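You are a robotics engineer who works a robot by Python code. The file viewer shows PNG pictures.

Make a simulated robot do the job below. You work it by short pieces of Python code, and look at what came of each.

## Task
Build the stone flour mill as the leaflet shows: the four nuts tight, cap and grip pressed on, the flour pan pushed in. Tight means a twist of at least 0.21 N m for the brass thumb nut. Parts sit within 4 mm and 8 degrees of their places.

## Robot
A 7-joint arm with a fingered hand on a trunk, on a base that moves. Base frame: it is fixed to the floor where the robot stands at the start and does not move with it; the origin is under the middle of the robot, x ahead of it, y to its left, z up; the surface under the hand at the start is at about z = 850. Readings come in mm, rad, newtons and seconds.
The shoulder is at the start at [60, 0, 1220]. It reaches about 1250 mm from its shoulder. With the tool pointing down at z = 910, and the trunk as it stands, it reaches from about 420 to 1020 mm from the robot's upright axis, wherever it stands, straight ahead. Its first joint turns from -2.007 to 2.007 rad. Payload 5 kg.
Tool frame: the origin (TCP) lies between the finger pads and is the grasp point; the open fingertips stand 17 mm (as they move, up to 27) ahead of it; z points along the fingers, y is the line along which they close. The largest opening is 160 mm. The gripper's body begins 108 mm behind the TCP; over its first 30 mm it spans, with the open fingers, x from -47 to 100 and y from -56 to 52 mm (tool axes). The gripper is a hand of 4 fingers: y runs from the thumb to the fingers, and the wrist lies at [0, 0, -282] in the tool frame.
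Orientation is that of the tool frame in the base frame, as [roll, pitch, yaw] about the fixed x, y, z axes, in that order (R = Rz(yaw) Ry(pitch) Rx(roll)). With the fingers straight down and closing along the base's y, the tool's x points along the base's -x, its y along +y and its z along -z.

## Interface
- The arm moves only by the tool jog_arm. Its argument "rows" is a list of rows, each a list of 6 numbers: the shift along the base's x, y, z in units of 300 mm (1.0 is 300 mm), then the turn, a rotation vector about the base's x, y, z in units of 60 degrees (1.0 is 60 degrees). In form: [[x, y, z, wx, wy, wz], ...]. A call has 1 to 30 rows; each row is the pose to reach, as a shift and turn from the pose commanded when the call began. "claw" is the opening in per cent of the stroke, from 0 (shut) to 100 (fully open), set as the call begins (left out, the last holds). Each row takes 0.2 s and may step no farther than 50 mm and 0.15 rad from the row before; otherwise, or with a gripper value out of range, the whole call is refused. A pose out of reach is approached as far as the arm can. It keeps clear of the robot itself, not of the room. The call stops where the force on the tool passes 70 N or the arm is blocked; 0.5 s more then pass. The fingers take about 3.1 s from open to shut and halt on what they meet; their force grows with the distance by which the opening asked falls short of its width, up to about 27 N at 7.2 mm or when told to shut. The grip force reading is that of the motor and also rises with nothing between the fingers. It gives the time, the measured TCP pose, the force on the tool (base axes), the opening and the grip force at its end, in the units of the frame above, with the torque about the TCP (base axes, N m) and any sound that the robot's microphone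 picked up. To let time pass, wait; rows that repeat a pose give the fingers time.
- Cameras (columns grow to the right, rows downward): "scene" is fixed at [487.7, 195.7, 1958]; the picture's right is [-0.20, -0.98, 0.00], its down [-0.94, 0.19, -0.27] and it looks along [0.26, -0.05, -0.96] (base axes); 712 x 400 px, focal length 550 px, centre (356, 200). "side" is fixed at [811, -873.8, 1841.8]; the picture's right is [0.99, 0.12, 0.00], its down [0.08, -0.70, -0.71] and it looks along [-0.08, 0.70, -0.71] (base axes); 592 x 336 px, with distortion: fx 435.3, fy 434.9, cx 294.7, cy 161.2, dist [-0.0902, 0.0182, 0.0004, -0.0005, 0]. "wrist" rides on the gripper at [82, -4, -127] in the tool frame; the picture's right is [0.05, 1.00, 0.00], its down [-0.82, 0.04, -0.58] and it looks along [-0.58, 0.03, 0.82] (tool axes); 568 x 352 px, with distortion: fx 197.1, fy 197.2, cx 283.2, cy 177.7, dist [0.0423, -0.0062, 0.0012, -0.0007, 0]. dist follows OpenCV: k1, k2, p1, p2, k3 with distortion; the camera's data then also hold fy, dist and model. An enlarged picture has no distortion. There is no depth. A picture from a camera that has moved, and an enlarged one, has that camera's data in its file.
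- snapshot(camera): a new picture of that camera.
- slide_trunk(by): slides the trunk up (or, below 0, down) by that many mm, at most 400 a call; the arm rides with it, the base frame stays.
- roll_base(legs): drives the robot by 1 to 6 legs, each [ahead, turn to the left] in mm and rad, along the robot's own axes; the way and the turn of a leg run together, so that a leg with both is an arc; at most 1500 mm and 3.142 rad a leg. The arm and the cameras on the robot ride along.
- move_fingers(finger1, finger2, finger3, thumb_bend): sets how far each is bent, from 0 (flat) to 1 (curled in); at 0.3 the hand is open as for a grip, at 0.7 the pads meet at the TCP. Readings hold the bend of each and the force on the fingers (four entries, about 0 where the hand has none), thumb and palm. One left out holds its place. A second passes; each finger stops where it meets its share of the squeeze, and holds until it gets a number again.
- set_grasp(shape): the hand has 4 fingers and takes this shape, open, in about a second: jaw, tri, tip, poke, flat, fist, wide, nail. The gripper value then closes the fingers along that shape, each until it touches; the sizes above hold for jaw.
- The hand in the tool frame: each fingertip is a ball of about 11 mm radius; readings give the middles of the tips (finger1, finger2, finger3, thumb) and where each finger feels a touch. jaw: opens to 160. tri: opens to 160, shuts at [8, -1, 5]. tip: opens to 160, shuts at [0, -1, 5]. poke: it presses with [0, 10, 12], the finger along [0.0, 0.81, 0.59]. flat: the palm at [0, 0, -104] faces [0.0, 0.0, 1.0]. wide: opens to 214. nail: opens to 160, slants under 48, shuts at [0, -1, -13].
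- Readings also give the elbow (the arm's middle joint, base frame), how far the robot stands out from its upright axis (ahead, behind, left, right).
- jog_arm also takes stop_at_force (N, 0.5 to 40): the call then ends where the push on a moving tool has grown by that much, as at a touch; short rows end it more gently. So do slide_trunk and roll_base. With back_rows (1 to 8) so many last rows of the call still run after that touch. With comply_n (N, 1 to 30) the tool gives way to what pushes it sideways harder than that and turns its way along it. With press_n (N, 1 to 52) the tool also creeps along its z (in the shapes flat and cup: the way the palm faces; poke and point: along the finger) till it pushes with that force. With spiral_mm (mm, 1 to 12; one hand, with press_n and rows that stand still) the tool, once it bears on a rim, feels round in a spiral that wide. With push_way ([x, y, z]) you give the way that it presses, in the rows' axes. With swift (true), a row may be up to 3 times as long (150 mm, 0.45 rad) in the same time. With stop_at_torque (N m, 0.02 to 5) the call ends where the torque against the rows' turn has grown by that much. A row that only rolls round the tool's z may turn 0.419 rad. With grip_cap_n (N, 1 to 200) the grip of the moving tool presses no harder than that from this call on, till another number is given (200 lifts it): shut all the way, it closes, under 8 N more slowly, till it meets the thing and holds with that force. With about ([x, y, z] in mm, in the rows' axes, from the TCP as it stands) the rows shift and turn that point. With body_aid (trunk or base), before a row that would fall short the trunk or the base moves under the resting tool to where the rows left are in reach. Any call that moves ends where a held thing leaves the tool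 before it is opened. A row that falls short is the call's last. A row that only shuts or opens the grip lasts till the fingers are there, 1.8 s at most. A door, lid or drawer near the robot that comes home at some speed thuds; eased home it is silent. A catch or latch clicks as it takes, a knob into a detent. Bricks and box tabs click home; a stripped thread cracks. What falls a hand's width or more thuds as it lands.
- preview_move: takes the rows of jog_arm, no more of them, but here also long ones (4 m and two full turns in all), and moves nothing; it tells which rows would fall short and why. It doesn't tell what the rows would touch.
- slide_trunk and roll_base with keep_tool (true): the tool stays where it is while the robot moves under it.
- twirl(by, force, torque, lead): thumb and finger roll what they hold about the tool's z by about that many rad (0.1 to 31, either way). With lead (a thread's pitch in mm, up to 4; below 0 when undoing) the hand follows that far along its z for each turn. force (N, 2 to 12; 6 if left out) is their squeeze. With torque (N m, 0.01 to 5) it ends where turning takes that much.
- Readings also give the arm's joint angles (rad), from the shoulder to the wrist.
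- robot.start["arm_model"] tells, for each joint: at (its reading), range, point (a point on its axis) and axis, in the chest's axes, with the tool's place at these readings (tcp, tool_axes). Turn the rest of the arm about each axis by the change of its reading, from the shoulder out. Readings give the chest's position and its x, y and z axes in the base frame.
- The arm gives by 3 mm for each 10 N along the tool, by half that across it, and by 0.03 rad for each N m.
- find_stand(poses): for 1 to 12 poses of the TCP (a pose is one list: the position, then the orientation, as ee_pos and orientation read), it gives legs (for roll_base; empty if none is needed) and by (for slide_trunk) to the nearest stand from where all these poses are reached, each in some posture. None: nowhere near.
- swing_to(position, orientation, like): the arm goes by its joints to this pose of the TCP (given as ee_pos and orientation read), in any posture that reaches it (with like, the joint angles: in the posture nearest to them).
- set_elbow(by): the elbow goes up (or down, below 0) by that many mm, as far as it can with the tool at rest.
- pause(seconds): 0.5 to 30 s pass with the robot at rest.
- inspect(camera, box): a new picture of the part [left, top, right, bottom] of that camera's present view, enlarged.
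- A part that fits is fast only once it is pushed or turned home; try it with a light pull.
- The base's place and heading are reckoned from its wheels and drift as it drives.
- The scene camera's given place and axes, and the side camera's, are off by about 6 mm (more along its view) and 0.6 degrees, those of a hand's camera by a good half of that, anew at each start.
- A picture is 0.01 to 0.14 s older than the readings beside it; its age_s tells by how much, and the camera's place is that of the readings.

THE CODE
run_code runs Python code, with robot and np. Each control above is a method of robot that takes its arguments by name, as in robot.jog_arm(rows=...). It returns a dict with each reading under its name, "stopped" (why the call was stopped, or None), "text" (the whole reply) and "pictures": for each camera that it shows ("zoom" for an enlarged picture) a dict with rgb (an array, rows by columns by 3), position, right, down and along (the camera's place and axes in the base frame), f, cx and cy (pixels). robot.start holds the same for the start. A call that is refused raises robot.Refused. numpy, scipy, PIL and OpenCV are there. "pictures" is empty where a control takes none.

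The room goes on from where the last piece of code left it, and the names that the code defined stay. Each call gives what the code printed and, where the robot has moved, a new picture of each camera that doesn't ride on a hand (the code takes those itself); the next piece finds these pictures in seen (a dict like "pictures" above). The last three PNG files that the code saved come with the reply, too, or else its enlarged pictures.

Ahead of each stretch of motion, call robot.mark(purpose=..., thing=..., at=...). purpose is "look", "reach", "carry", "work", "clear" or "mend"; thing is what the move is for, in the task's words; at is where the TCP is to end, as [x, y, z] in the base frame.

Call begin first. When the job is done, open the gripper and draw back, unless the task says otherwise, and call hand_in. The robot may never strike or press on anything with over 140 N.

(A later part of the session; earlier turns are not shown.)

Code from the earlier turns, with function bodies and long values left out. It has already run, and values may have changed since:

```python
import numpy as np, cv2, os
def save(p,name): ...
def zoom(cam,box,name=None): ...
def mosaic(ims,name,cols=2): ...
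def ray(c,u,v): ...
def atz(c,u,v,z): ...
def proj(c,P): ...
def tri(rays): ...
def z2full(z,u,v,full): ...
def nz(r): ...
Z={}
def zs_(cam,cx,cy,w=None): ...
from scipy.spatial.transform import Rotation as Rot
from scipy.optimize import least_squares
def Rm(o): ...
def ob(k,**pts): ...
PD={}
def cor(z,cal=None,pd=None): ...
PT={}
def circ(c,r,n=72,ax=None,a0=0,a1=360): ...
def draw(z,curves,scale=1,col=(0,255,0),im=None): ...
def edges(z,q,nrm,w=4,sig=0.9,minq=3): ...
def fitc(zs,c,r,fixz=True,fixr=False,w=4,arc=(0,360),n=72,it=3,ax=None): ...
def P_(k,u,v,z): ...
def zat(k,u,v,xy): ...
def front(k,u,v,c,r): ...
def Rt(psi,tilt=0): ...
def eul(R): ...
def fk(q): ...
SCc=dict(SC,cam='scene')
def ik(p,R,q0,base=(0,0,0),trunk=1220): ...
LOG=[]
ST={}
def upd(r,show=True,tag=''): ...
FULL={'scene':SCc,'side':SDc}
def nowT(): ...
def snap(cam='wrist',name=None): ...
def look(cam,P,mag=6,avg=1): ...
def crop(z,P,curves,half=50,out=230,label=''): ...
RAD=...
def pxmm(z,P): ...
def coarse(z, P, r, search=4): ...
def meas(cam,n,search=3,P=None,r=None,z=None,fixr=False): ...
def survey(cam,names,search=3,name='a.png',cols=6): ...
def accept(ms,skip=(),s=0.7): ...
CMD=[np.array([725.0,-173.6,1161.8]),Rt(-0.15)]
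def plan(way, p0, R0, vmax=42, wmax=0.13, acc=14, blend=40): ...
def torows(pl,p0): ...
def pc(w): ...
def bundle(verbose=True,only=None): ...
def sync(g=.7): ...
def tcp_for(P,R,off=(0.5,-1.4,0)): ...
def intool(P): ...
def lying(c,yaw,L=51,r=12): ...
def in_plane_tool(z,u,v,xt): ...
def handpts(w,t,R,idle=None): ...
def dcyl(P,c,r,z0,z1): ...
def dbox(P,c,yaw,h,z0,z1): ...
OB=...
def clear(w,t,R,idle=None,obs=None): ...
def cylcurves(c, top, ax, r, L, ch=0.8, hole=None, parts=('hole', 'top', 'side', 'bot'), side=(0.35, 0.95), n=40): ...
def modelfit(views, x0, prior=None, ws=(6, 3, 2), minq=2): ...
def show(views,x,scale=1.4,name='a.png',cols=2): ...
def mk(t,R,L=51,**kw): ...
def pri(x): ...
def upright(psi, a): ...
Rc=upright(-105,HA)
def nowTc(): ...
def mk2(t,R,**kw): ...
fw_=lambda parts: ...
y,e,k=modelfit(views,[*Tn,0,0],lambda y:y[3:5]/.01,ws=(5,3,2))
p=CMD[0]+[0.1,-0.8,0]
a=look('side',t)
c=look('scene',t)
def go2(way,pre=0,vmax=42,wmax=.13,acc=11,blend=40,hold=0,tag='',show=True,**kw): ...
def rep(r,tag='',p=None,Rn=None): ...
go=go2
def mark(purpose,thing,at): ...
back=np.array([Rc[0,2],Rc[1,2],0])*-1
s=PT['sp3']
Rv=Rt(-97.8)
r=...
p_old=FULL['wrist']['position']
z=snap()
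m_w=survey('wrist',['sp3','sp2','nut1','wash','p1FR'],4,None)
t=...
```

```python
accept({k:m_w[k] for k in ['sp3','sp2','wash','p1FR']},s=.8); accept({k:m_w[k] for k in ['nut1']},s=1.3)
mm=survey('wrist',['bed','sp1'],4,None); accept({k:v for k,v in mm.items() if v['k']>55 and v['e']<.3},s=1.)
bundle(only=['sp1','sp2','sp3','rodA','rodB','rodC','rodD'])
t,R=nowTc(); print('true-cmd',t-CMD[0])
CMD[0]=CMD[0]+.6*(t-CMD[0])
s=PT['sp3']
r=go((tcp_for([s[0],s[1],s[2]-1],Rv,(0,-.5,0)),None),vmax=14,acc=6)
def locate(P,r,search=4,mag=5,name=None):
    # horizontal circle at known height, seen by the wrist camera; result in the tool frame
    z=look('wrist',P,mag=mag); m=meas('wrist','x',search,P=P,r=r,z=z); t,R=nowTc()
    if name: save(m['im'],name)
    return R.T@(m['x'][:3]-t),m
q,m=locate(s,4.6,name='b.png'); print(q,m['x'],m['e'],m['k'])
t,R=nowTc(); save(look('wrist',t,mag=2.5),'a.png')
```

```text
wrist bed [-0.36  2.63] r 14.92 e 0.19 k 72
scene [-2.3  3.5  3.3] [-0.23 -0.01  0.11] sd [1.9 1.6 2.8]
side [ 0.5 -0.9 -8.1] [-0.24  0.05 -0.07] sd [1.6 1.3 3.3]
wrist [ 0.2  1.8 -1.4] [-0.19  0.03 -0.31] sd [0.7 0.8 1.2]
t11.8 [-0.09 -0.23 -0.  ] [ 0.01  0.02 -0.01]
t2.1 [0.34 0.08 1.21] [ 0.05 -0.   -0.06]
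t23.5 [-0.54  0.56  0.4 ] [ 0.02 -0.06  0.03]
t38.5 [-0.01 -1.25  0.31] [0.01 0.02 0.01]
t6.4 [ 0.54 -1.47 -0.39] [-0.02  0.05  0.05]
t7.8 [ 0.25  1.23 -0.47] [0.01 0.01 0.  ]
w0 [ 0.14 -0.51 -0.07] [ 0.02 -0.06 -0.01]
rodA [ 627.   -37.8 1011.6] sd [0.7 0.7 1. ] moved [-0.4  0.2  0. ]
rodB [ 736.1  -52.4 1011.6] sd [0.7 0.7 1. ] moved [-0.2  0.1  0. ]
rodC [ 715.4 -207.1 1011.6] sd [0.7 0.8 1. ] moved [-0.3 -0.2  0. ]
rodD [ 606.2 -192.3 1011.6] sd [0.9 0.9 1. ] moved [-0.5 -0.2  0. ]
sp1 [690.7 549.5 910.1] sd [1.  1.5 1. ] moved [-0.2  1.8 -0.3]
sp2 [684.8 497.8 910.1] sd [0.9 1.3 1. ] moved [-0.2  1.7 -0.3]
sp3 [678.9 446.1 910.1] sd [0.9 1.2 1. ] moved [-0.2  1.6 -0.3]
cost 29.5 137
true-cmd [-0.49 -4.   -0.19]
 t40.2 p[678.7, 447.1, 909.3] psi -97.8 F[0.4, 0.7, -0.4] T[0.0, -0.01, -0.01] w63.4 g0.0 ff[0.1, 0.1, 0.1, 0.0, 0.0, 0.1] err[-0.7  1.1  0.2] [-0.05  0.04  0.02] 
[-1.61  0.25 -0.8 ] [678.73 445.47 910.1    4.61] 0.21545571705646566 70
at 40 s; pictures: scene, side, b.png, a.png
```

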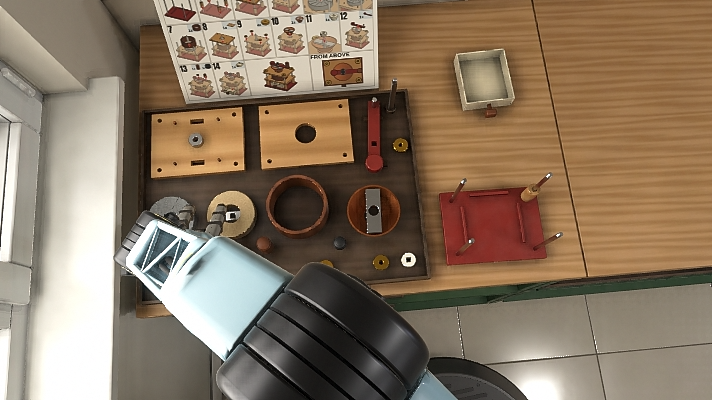

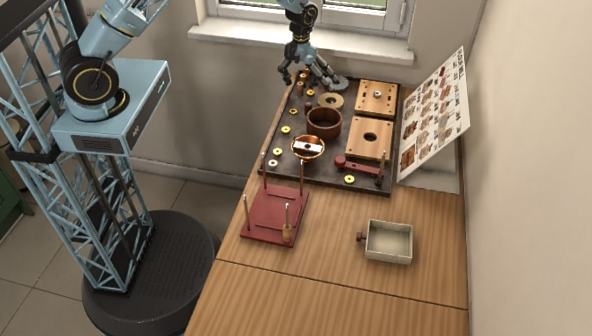

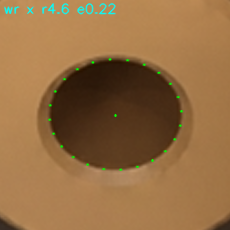

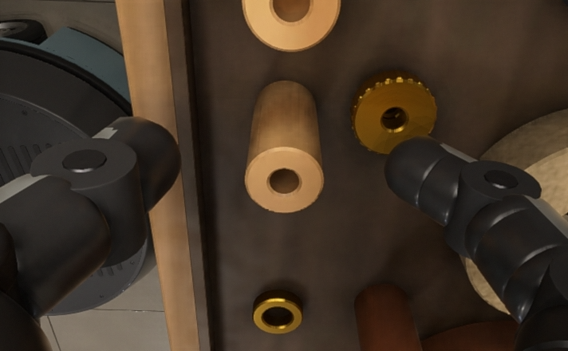

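```python
sh=CMD[1]@np.array([q[0],0,0]); true=PT['sp3']-CMD[1]@q; print(true-CMD[0]); CMD[0]=np.array([true[0],true[1],CMD[0][2]])
r=go((CMD[0]+sh,None),hold=6,claw=0,grip_cap_n=12)
print(r['fingertips'])
t,R=nowTc(); b=look('wrist',t+[0,0,-15],mag=4)
ax_t=np.array([0,0,1.])
def spview(t,R,**kw): return lambda x,c: cylcurves(c,t+R@x[:3],R@np.array([x[3],x[4],1.]),12,52,hole=(4.6,.8),**kw)
def spfit(z0=-1.6,extra=True,name='a.png'):
    t,R=nowTc(); b=look('wrist',t+[0,0,-15],mag=4,avg=2)
    m=meas('wrist','x',4,P=t+R@[0,0,z0+.8],r=4.6,z=b); q=R.T@(m['x'][:3]-t)
    views=[(b,spview(t,R))]
    x,e,k=modelfit(views,[q[0],q[1],z0,0,0],lambda y:np.array([(y[2]-z0)/1.,y[3]/.05,y[4]/.05]),ws=(8,5,3,2))
    a=np.array([x[3],x[4],1.]);a/=np.linalg.norm(a)
    print('spacer top',x[:3],'tilt deg',np.degrees(x[3:5]),'foot',x[:3]+52*a,'e %.2f'%e,k)
    if name: show(views,x,1.3,name,1)
    return x[:3],a
HT,HA=spfit()
```

```text
[-0.52  1.7   0.2 ]
 t42.1 p[679.1, 445.8, 909.6] psi -97.8 F[-0.25, 0.21, 0.08] T[0.01, 0.02, -0.02] w19.8 g4.1 ff[0.0, 1.4, 0.0, 0.0, 1.3, 0.0] err[ 0.4 -0.3  0.5] [-0.06 -0.03  0.02] touch: [-, [-0.3, 10.6, 7.0], -, [-1.7, -12.7, 3.8]]
[[29.8, 122.8, -14.8], [0.9, 21.5, 6.8], [-29.2, 120.7, -11.5], [0.1, -25.0, 4.3]]
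spacer top [ 0.34 -1.47 -2.66] tilt deg [0.05 0.76] foot [ 0.38 -0.78 49.34] e 0.24 121
at 42 s; pictures: scene, side, a.png
```

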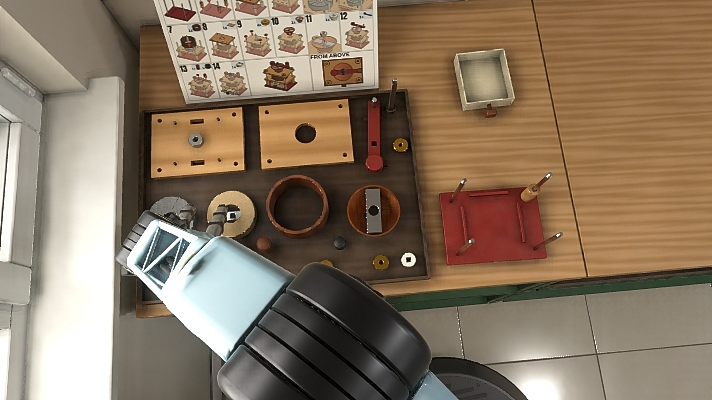

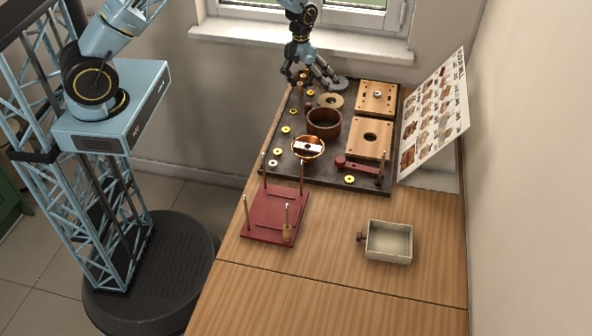

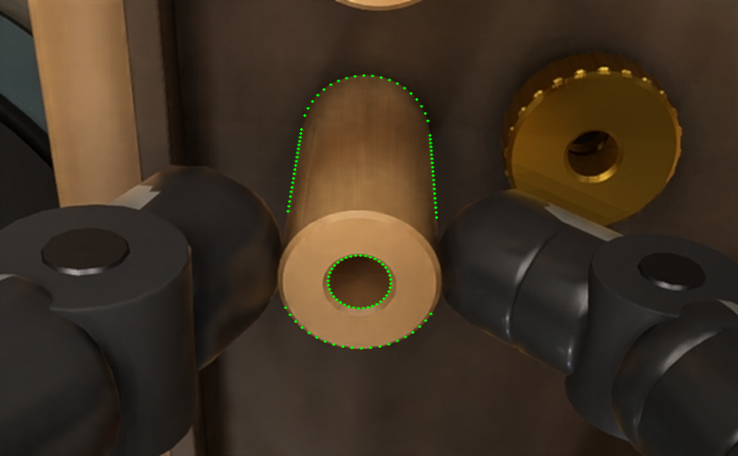

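```python
def rods_check(name=None):
    return survey('scene',['rodA','rodB','rodC','rodD'],1.5,name)
ms=rods_check()
D_=PT['rodD']; foot=HT+52*HA
hov=D_+[0,0,7]-Rv@foot
mark('carry','spacer',hov+[0,0,-155])
r=go([(CMD[0]+[0,0,80],None),([665,330,1100],None),([hov[0],hov[1],1105],None),(hov,None)],pre=2,blend=[40,80,35],acc=10,hold=1)
def wristfix(names,search=4,name=None,rms=.3,kmin=60):
    # correct the present wrist pose from fixed landmarks
    ms=survey('wrist',names,search,name,8); good={k:v for k,v in ms.items() if v['k']>=kmin and v['e']<rms and abs(v['x'][3]-RAD[k])<.45}
    key='t%.1f'%ST['clock']
    def res(e):
        out=[e[:3]/1.5,e[3:]/.0015]
        for n,m in good.items(): out.append((proj(cor(m['z'],pd={key:e}),PT[n])-m['uv'])/1.)
        return np.concatenate(out)
    s=least_squares(res,np.zeros(6),loss='soft_l1'); PD[key]=s.x; print('fix from',list(good),s.x[:3],np.degrees(s.x[3:]),'cost %.1f'%s.cost,'true-cmd',nowTc()[0]-CMD[0]); return good
snap(name='c.png')
t,R=nowTc(); HT,HA=spfit(name=None)
Tn=t+R@HT; a=look('side',Tn+[0,0,-30]); c=look('scene',Tn+[0,0,-30])
views=[(a,fw_(('hole','top','side','bot'))),(c,fw_(('hole','top','bot')))]
y,e,k=modelfit(views,[*Tn,*(R@HA)[:2]],lambda y:(y[3:5]-(R@HA)[:2])/.01,ws=(7,4,2)); print(y,y[:3]-Tn,e,k,'foot-rod',y[:3]+52*np.array([y[3],y[4],-1])-D_)
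show(views,y,1.1)
```

```text
scene rodA [0.1  0.06] r 3.21 e 0.39 k 58
scene rodB [0.07 0.05] r 3.23 e 0.27 k 56
scene rodC [-0.02  0.08] r 3.16 e 0.29 k 56
scene rodD [-0.04 -0.13] r 3.21 e 0.27 k 62
 t47.4 p[607.6, -192.7, 1068.3] psi -97.8 F[-0.4, 0.3, -0.3] T[0.01, 0.0, 0.04] w20.4 g11.8 ff[0.0, 9.8, 0.0, 0.0, 9.8, 0.0] err[0.7 0.1 0.3] [0.   0.03 0.02] touch: [-, [0.1, 10.8, 5.6], -, [-1.3, -13.5, 4.4]]
spacer top [-0.83 -0.02 -2.81] tilt deg [ 0.25 -0.68] foot [-0.6  -0.63 49.19] e 0.24 122
[ 605.91 -195.01 1071.3    -0.02    0.  ] [-1.57 -1.49  0.19] 0.31296901593402293 185 foot-rod [-1.13 -2.68  7.66]
at 47 s; pictures: scene, side, c.png, a.png
```

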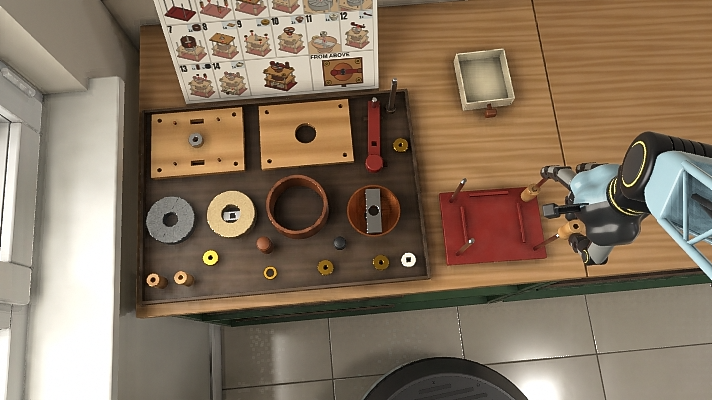

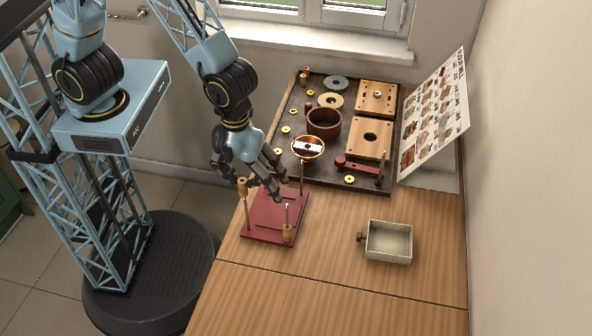

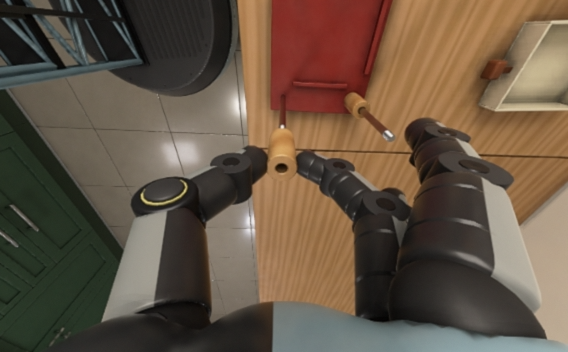

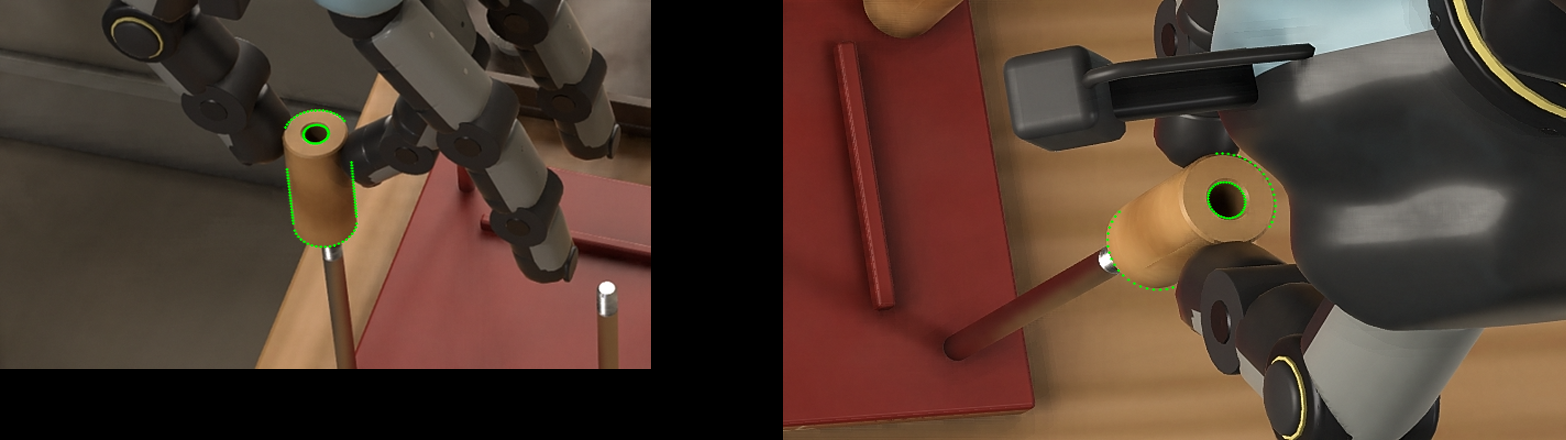

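```python
g=wristfix(['rodC'],name='b.png'); t,R=nowTc(); f2=t+R@(HT+52*HA)-D_; f1=y[:3]+52*np.array([y[3],y[4],-1])-D_; print(f1,f2)
f=(f1*2+f2)/3
def thread_spacer(f,seat=864.3):
    p=CMD[0]-[f[0],f[1],0]
    r=go([(p+[0,0,-2],None),(p+[0,0,-f[2]-22],None)],vmax=5,acc=3,blend=1.5,stop_at_force=3.5)
    if r['stopped']: return r
    return go((p+[0,0,-f[2]-(1011.6-seat)+1.0],None),vmax=22,acc=7)
r=thread_spacer(f)
t,R=nowT(); a=look('side',t); c=look('scene',t); mosaic([a,c],'a.png')
```

```text
wrist rodC [0.61 2.39] r 2.96 e 0.27 k 62
fix from ['rodC'] [-0.75 -2.23  0.26] [-0.    0.   -0.01] cost 0.9 true-cmd [-0.09 -2.14  0.58]
[-1.13 -2.68  7.66] [-0.11 -3.13  7.73]
 t49.4 p[608.9, -190.0, 1039.6] psi -97.8 F[-0.4, -0.2, -0.1] T[-0.04, 0.02, 0.02] w20.5 g12.0 ff[0.0, 9.9, 0.1, 0.0, 9.9, 0.0] err[ 1.2 -0.   1.3] [-0.05  0.04  0.02] touch: [-, [0.1, 11.3, 5.7], -, [-1.3, -12.5, 4.0]]
 t51.6 p[608.7, -189.8, 914.3] psi -97.8 F[-0.9, -0.8, 0.0] T[-0.03, 0.01, -0.01] w20.4 g9.8 ff[0.0, 9.0, 0.0, 0.1, 9.0, 0.0] err[1.  0.2 0.3] [-0.06 -0.03  0.02] touch: [-, [0.9, 10.9, 5.9], -, [-1.1, -12.6, 4.2]]
at 52 s; pictures: scene, side, b.png, a.png
```

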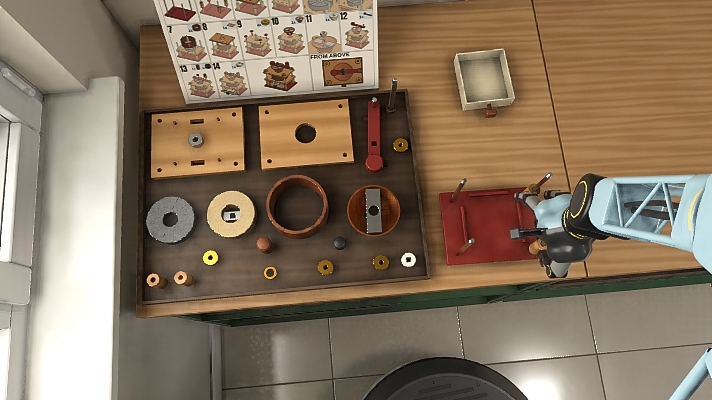

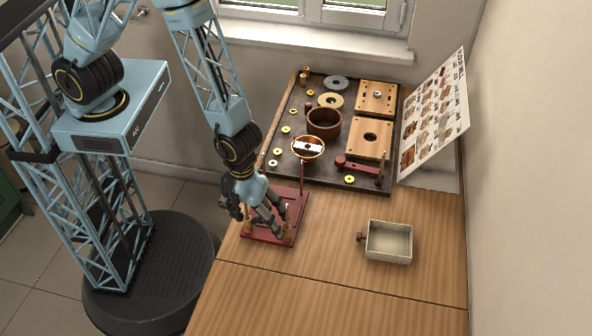

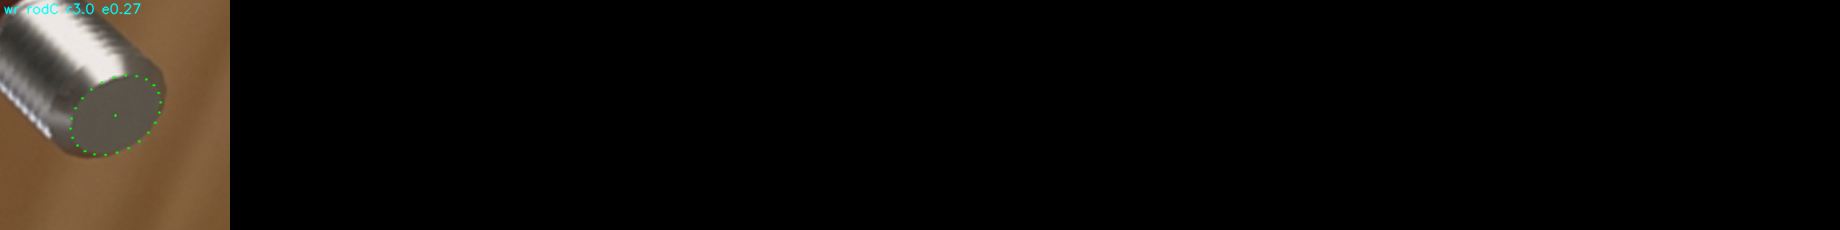

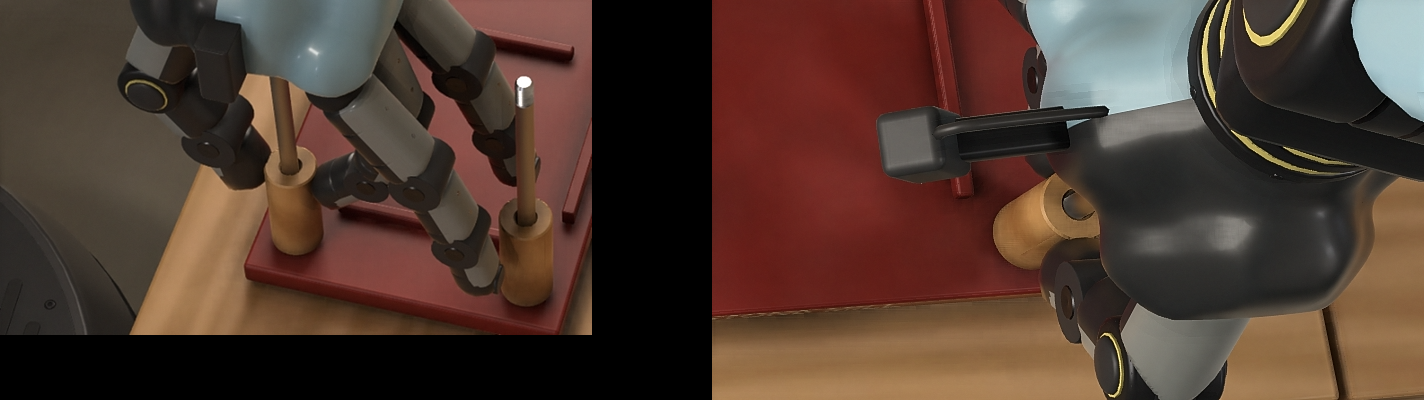

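```python
def plan(way,p0,R0,vmax=42,wmax=.13,acc=11,blend=40,slow=None,slow0=None):
    P=[np.array(p0,float)]+[np.array(w[0],float) for w in way]; Rs=[R0]
    for w in way: Rs.append(Rs[-1] if w[1] is None else w[1])
    L=vmax/wmax; rv=[np.zeros(3)]
    for R in Rs[1:]:
        v=Rot.from_matrix(R@R0.T).as_rotvec()
        if np.linalg.norm(v)>1e-6:
            alt=v*(1-2*np.pi/np.linalg.norm(v))
            if np.linalg.norm(alt-rv[-1])<np.linalg.norm(v-rv[-1]): v=alt
        rv.append(v)
    X=[np.concatenate([p,v*L]) for p,v in zip(P,rv)]; pts=[X[0]]
    for i in range(1,len(X)-1):
        a,b,c=X[i-1],X[i],X[i+1]; la=np.linalg.norm(b-a); lc=np.linalg.norm(c-b)
        if la<1e-6 or lc<1e-6: pts.append(b); continue
        bl=blend[i-1] if isinstance(blend,(list,tuple)) else blend
        a2=b+(a-b)/la*min(bl,la*.5); c2=b+(c-b)/lc*min(bl,lc*.5)
        for t in np.linspace(0,1,12): pts.append((1-t)**2*a2+2*t*(1-t)*b+t*t*c2)
    pts.append(X[-1]); pts=np.array(pts); d=np.diff(pts,axis=0)
    s=np.concatenate([[0],np.cumsum(np.maximum(np.linalg.norm(d[:,:3],axis=1),np.linalg.norm(d[:,3:],axis=1))+1e-9)])
    S=s[-1]; g=np.linspace(0,S,801); m=(g[1:]+g[:-1])/2
    v=np.minimum(vmax,np.sqrt(2*acc*np.minimum(m,S-m))+.25*acc)
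    if slow: v=np.minimum(v,np.sqrt(slow[1]**2+2*acc*np.maximum(0,S-m-slow[0])))
    if slow0: v=np.minimum(v,np.sqrt(slow0[1]**2+2*acc*np.maximum(0,m-slow0[0])))
    T=np.concatenate([[0],np.cumsum(np.diff(g)/v)]); n=max(1,int(np.ceil(T[-1]-1e-6)))
    ss=np.interp(np.arange(1,n+1)*T[-1]/n,T,g)
    Y=np.stack([np.interp(ss,s,pts[:,j]) for j in range(6)],1)
    return [(y[:3],y[3:]/L) for y in Y]
def go(way,pre=0,vmax=45,wmax=.135,acc=11,blend=40,hold=0,slow=None,slow0=None,tag='',show=True,**kw):
    if not isinstance(way,list): way=[way]
    p0,R0=CMD[0].copy(),CMD[1].copy()
    pl=[(p0,np.zeros(3))]*pre+plan(way,p0,R0,vmax,wmax,acc,blend,slow,slow0); pl+=[pl[-1]]*hold
    assert len(pl)<=30,len(pl)
    r=robot.jog_arm(rows=[[float(a) for a in x] for x in torows(pl,p0)],**kw); upd(r,False)
    Rn=Rot.from_rotvec(pl[-1][1]).as_matrix()@R0
    if r['stopped'] or any(k in kw for k in('press_n','comply_n')):
        CMD[0]=np.array(r['ee_pos'],float); CMD[1]=Rn if (np.linalg.norm(pl[-1][1])<.02 and 'comply_n' not in kw) else Rm(r['orientation'])
    else: CMD[0]=pl[-1][0].copy(); CMD[1]=Rn
    if show: rep(r,tag,pl[-1][0],Rn)
    return r
mark('clear','spacer',CMD[0]+[0,0,130])
r=go((CMD[0]+[0,0,125],None),pre=3,claw=pc(60),acc=12)
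s=PT['sp2']; g_=tcp_for([s[0],s[1],s[2]-1],Rv,(0,-.5,0))
mark('reach','spacer',g_)
r=go([(CMD[0]+[5,50,30],None),([670,300,1060],None),([g_[0],g_[1],1030],None),(g_,None)],blend=[30,100,55],slow=(45,13))
q,m=locate(s,4.6,name='b.png'); print(q,m['x'],m['e'],m['k'])
t,R=nowTc(); save(look('wrist',t,mag=2.5),'a.png')
```

```text
t55.0 p[607.3, -190.1, 1038.6] psi -97.8 F[-0.4, 0.9, 0.6] T[0.02, -0.02, 0.0] w59.4 g0.0 ff[0.0, 0.0, 0.1, 0.1, 0.0, 0.0] err[-0.4 -0.1 -0.4] [-0.08 -0.14  0.02] 
 t60.0 p[684.5, 498.8, 909.2] psi -97.8 F[0.4, -0.4, -0.1] T[0.03, -0.02, -0.03] w59.4 g0.0 ff[0.0, 0.0, 0.0, 0.0, 0.0, 0.1] err[-0.8  1.1  0.1] [-0.06 -0.03  0.02] 
[-1.98  0.93 -0.91] [685.15 496.72 910.11   4.65] 0.046631181735029954 71
at 60 s; pictures: scene, side, b.png, a.png
```

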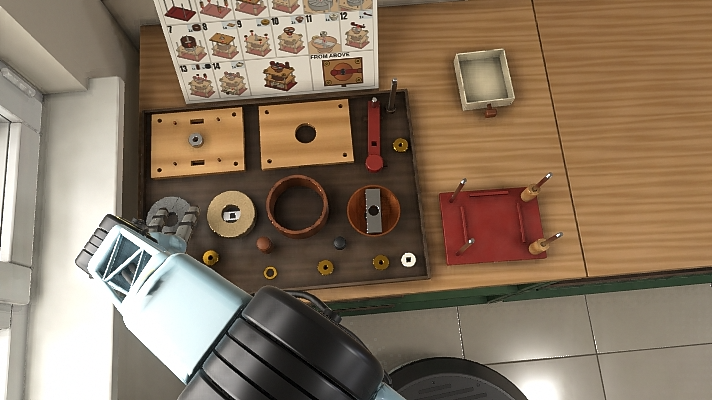

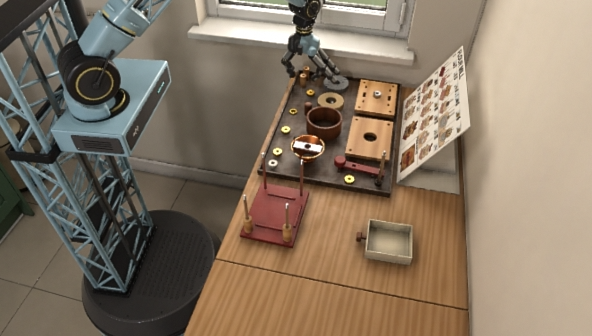

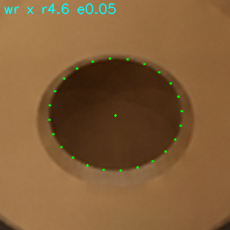

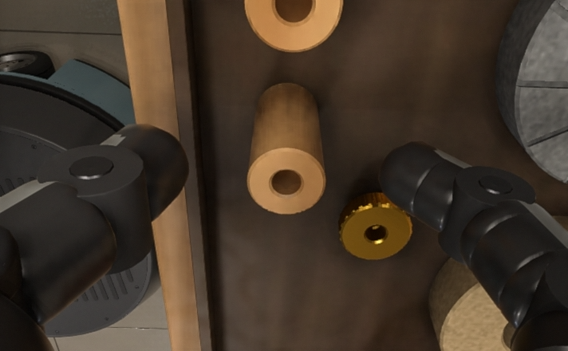

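```python
def centre_close(q,want=(0,-.8),cap=12,hold=6,dz=0):
    return go((CMD[0]+CMD[1]@np.array([q[0]-want[0],q[1]-want[1],0])+[0,0,dz],None),hold=hold,claw=0,grip_cap_n=cap)
r=centre_close(q)
HT,HA=spfit(name=None)
def hover_measure(rod,land):
    global HT,HA
    snap(); g=wristfix(land); HT,HA=spfit(name=None); t,R=nowTc(); Tn=t+R@HT; f2=t+R@(HT+52*HA)-PT[rod]
    a=look('side',Tn+[0,0,-30]); c=look('scene',Tn+[0,0,-30])
    views=[(a,fw_(('hole','top','side','bot'))),(c,fw_(('hole','top','bot')))]
    y,e,k=modelfit(views,[*Tn,*(R@HA)[:2]],lambda y:np.concatenate([(y[3:5]-(R@HA)[:2])/.01,(y[:3]-Tn)/2]),ws=(7,4,2))
    f1=y[:3]+52*np.array([y[3],y[4],-1])-PT[rod]; print('foot-rod fixed',f1,e,k,'wrist',f2)
    mosaic([draw(z,f(y,cor(z)),1.1) for z,f in views]+[look('wrist',t+[0,0,-40],mag=3)],'a.png',2)
    return f1,f2
hov=PT['rodB']+[0,1.,7]-Rv@(HT+52*HA)
mark('carry','spacer',hov+[0,0,-155])
r=go([(CMD[0]+[0,0,90],None),([700,330,1100],None),([hov[0],hov[1],1105],None),(hov,None)],pre=1,blend=[40,80,35],slow=(15,10))
f1,f2=hover_measure('rodB',['rodA','rodC','rodD'])
```

```text
t61.8 p[685.3, 496.0, 909.1] psi -97.8 F[-0.02, -0.01, 0.04] T[0.01, -0.02, 0.0] w18.1 g8.5 ff[0.0, 2.1, 0.0, 0.0, 2.0, 0.0] err[-1.5  0.5 -0. ] [-0.06 -0.03  0.02] touch: [-, [1.8, 11.6, 6.6], -, [0.7, -13.2, 4.2]]
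spacer top [ 1.08 -0.02 -2.49] tilt deg [-0.25 -0.5 ] foot [ 0.85 -0.47 49.51] e 0.22 121
 t66.4 p[738.0, -50.3, 1068.3] psi -97.8 F[-0.7, 1.2, 0.0] T[0.01, 0.0, 0.0] w20.7 g11.7 ff[0.0, 10.0, 0.1, 0.0, 10.2, 0.0] err[1.6 2.  0.2] [-0.05  0.04  0.02] touch: [-, [1.5, 9.8, 4.8], -, [1.1, -12.1, 4.0]]
wrist rodA [-0.18  1.32] r 2.98 e 0.22 k 72
wrist rodC [-0.54  6.15] r 2.75 e 0.70 k 42
wrist rodD [-7.36 12.97] r 17.97 e 0.10 k 4
fix from ['rodA'] [ 0.29 -1.24  0.16] [-0.    0.    0.01] cost 0.3 true-cmd [1.85 0.73 0.31]
spacer top [ 2.47 -0.4  -2.21] tilt deg [ 0.25 -1.79] foot [ 2.7  -2.02 49.76] e 0.25 116
foot-rod fixed [-0.05  3.61  6.61] 0.3750444611079158 142 wrist [0.53 3.72 7.06]
at 66 s; pictures: scene, side, a.png
```

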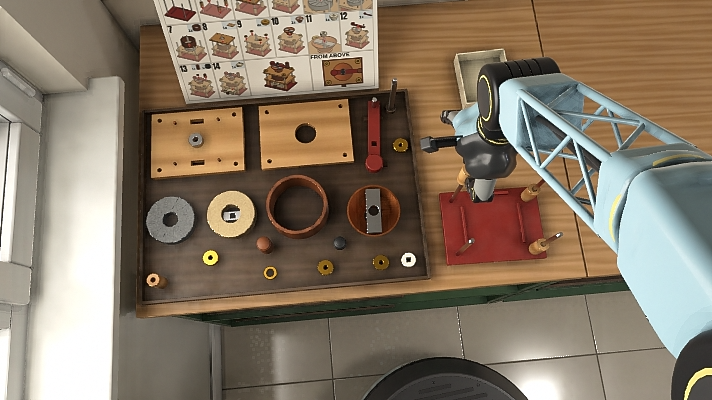

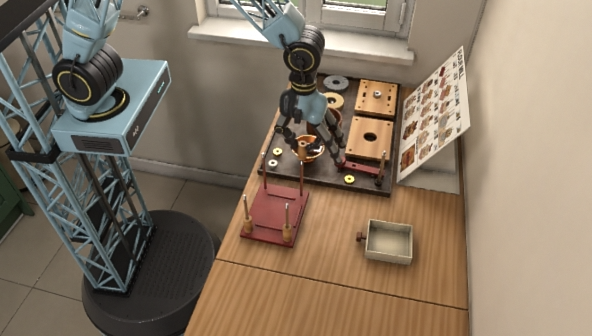

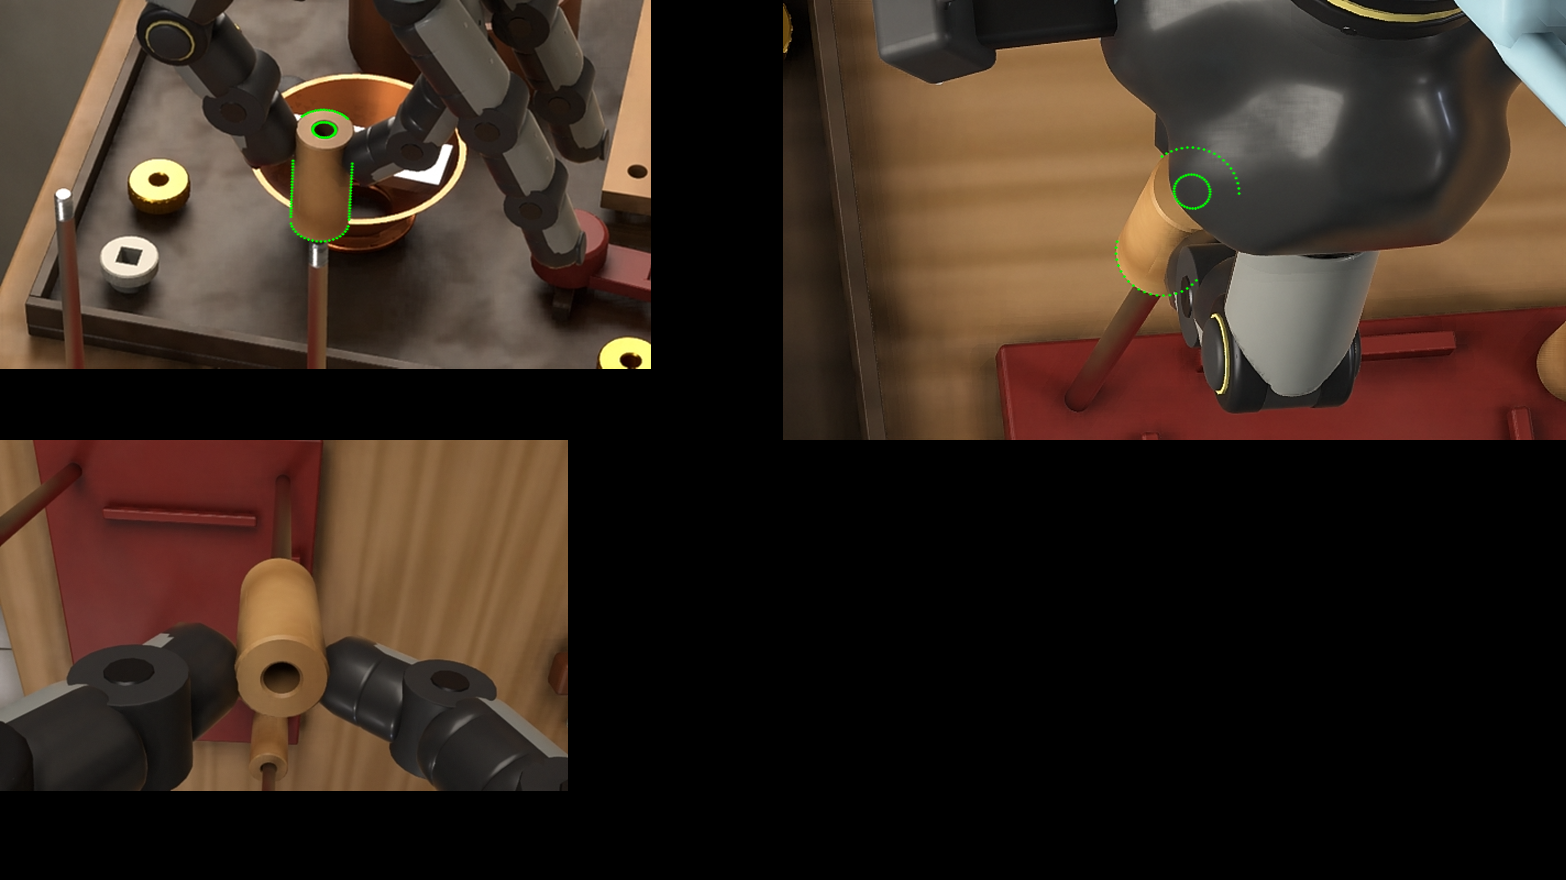

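```python
def thread_spacer(f,seat=864.3,gain=.7):
    R=CMD[1]; a=R@HA; rv=np.cross(a,[0,0,-1])*gain; R2=Rot.from_rotvec(rv).as_matrix()@R; foot=HT+52*HA
    p=CMD[0]+R@foot-R2@foot-[f[0],f[1],0]
    r=go([(p+[0,0,-2],R2),(p+[0,0,-f[2]-22],None)],vmax=5,acc=3,blend=1.5,stop_at_force=3.5)
    if r['stopped']: return r
    return go((p+[0,0,-f[2]-(1011.6-seat)+1.0],None),vmax=22,acc=7)
r=thread_spacer(np.array([.2,3.1,6.9]))
t,R=nowT(); a=look('side',t); c=look('scene',t); mosaic([a,c],'a.png')
```

```text
t68.2 p[735.2, -55.8, 1038.4] psi -97.8 F[0.7, -0.1, -0.8] T[0.02, 0.0, -0.02] w20.6 g12.4 ff[0.0, 10.2, 0.0, 0.0, 10.0, 0.0] err[ 0.  -0.7 -0.9] [-0.05  0.02  0.02] touch: [-, [2.6, 9.7, 4.8], -, [1.1, -13.2, 3.8]]
 t70.3 p[736.8, -54.9, 914.0] psi -97.8 F[0.4, 0.4, -0.4] T[0.01, -0.06, 0.03] w19.6 g12.0 ff[0.1, 9.3, 0.0, 0.0, 9.1, 0.0] err[ 1.6  0.2 -1. ] [-0.05  0.02  0.02] touch: [-, [2.4, 11.2, 5.1], -, [0.8, -11.9, 3.8]]
at 70 s; pictures: scene, side, a.png
```

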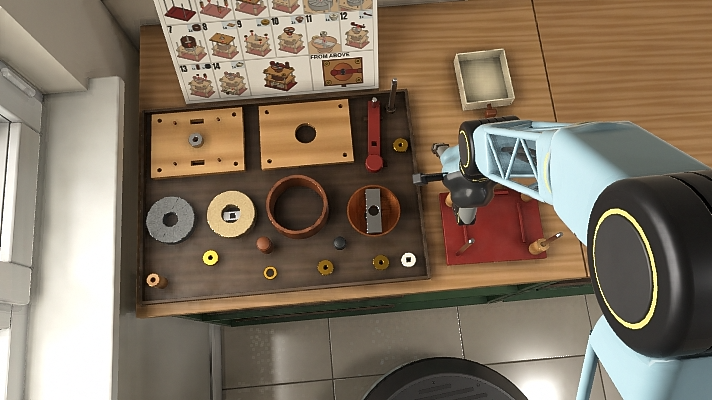

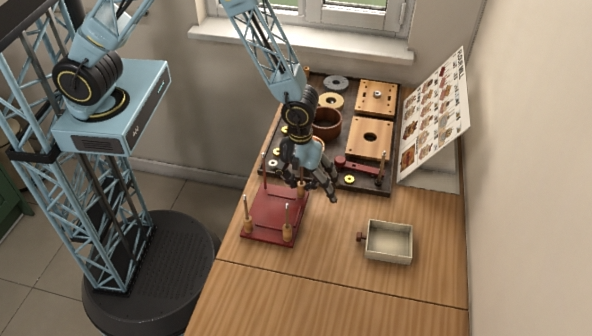

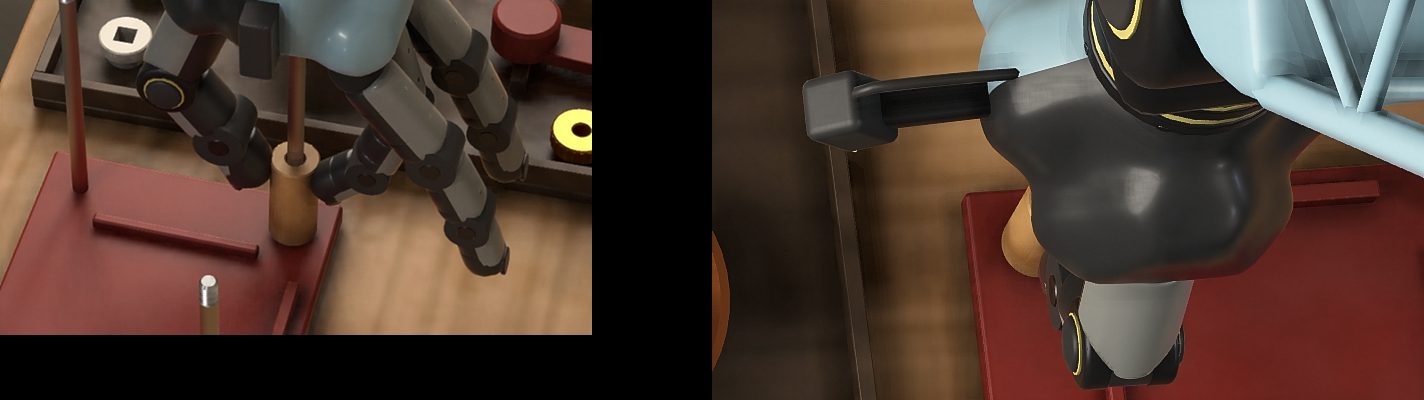

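```python
p_,e_=tri([ray(cor(Z['sc_sill']),355,108),ray(cor(Z['sd_sill']),463,197)]); e1=atz(cor(Z['sc_sill']),352,200,p_[2]); e2=atz(cor(SCc),112,300,p_[2]); print(p_,e1,e2)
sd_=(e1-e2)/np.linalg.norm(e1-e2); sn=np.array([-sd_[1],sd_[0],0]); syaw=np.degrees(np.arctan2(sd_[1],sd_[0]))
OB['sill']=lambda P:dbox(P,e2+sn*100,syaw,(500,101),945,p_[2]+1)
OB['bed']=lambda P:dcyl(P,PT['bed'],48,858,PT['bed'][2]+1); OB['run']=lambda P:dcyl(P,PT['run'],48,858,PT['run'][2]+1)
s=PT['sp1']; IDLE=[(38,-110),(70,-60),(88,-22),(95,5)]
for psi in(-98,-112,-120):
    R1=Rt(psi); g_=tcp_for([s[0],s[1],s[2]-1],R1,(0,-.5,0))
    print(psi,[[clear(56,g_+[0,0,h],R1,idle=i,obs=['sill'])['sill'] for h in(0,30,60,90)] for i in(None,IDLE)],clear(56,g_,R1,idle=IDLE,obs=['bed']))
```

```text
[1087.11  546.95  981.96] [1020.14  554.47  981.96] [655.96 599.27 981.96]
-98 [[(3.5, 3), (3.9, 3), (4.4, 3), (23.2, 3)], [(3.3, 3), (3.5, 3), (3.8, 3), (7.4, 3)]] {'bed': (11.4, 2)}
-112 [[(14.4, 0), (15.7, 0), (19.0, 0), (22.6, 0)], [(14.4, 0), (15.7, 0), (19.0, 0), (22.6, 0)]] {'bed': (11.4, 3)}
-120 [[(5.9, 0), (7.8, 0), (12.8, 0), (17.6, 0)], [(5.9, 0), (7.8, 0), (12.8, 0), (17.6, 0)]] {'bed': (11.4, 3)}
at 70 s; pictures: none, as the robot has not moved
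```

```python
mark('clear','spacer',CMD[0]+[0,0,125])
r=go((CMD[0]+[0,0,125],None),pre=3,claw=pc(54),acc=12)
R1=Rt(-110); g_=tcp_for([s[0],s[1]-1.,s[2]-1],R1,(0,-.5,0))
mark('reach','spacer',g_)
r=go([(CMD[0]+[0,50,25],None),([700,330,1050],Rt(-105)),([g_[0],g_[1]-12,1010],R1),([g_[0],g_[1],960],None),(g_,None)],blend=[30,100,45,20],slow=(60,14))
q,m=locate(s,4.6,name='b.png'); print(q,m['x'],m['e'],m['k'])
t,R=nowTc(); save(look('wrist',t,mag=1.5),'a.png')
```

```text
t73.7 p[735.5, -55.3, 1040.3] psi -97.7 F[0.2, 0.3, 0.0] T[0.01, -0.01, -0.02] w54.9 g0.0 ff[0.0, 0.0, 0.0, 0.0, 0.0, 0.0] err[ 0.3 -0.2  0.3] [0.12 0.   0.08] 
 t78.3 p[691.9, 549.1, 907.4] psi -110.0 F[-1.5, 0.0, -0.1] T[0.02, 0.0, -0.02] w54.9 g0.0 ff[0.1, 0.0, 0.0, 0.0, 0.1, 0.0] err[ 0.8  0.8 -1.7] [-0.19 -0.03  0.02] 
[-0.47 -0.79 -2.71] [690.99 548.94 910.11   4.56] 0.23717027549455422 54
at 78 s; pictures: scene, side, b.png, a.png
```

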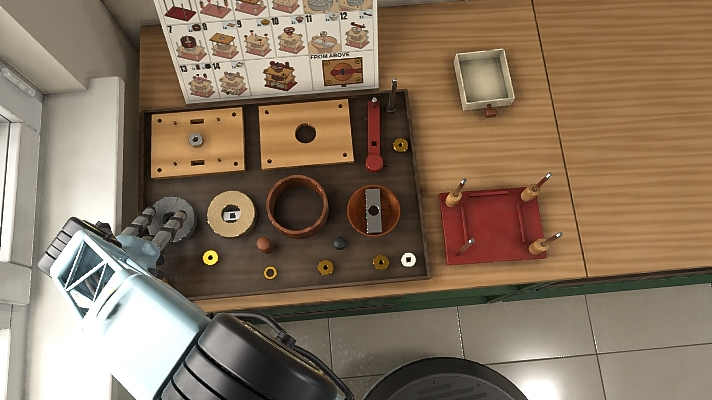

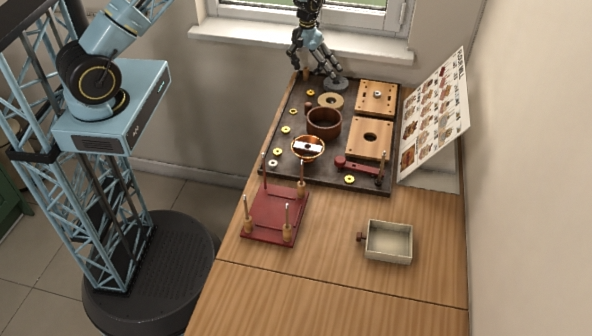

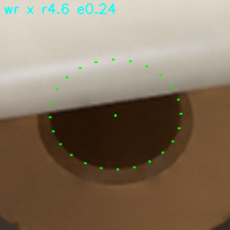

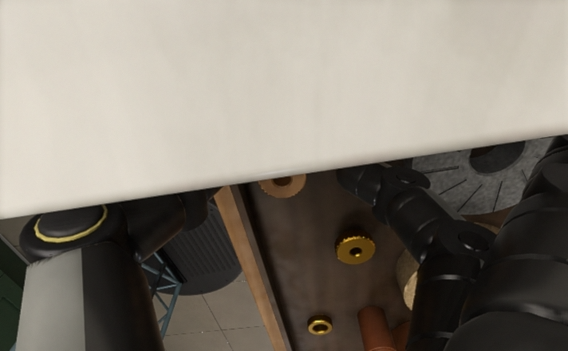

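```python
q[0]=-1.0
r=centre_close(q)
HT=np.array([.5,-.7,-2.3]); HA=np.array([0,0,1.])
hov=PT['rodA']+[0,.5,7]-Rv@(HT+52*HA)
mark('carry','spacer',hov+[0,0,-155])
r=go([(CMD[0]+[0,-3,50],None),(CMD[0]+[-3,-40,130],None),([650,300,1100],Rv),([hov[0],hov[1],1105],None),(hov,None)],pre=1,blend=[25,40,80,35],slow=(15,10))
f1,f2=hover_measure('rodA',['rodB','rodC','rodD'])
```

```text
t81.8 p[691.9, 548.9, 907.6] psi -110.0 F[-0.07, -0.09, -0.1] T[-0.05, -0.01, -0.01] w20.5 g10.9 ff[0.0, 9.9, 0.0, 0.1, 9.9, 0.0] err[ 1.1  1.5 -1.5] [-0.09 -0.07  0.02] touch: [-, [1.1, 8.7, 4.7], -, [-1.2, -14.5, 2.9]]
 t86.4 p[627.9, -36.6, 1067.5] psi -97.8 F[0.1, 0.0, 0.3] T[0.02, -0.04, 0.0] w19.1 g11.9 ff[0.1, 9.0, 0.1, 0.0, 9.0, 0.0] err[ 0.3  1.3 -0.8] [-0.12 -0.02  0.02] touch: [-, [1.1, 8.3, 6.2], -, [-1.3, -13.7, 4.0]]
wrist rodB [0.34 1.19] r 2.97 e 0.24 k 65
wrist rodC [-1.12  3.63] r 2.90 e 0.32 k 46
wrist rodD [0.12 0.93] r 2.96 e 0.24 k 70
fix from ['rodB', 'rodD'] [-0.18 -1.31 -0.29] [ 0. -0. -0.] cost 0.4 true-cmd [ 0.13 -0.05 -1.12]
spacer top [-0.83 -1.85 -4.57] tilt deg [ 0.55 -1.78] foot [-0.33 -3.47 47.41] e 0.23 115
foot-rod fixed [-2.89  0.04  8.35] 0.24089380707215613 129 wrist [-2.71 -0.1   8.17]
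at 86 s; pictures: scene, side, a.png
```

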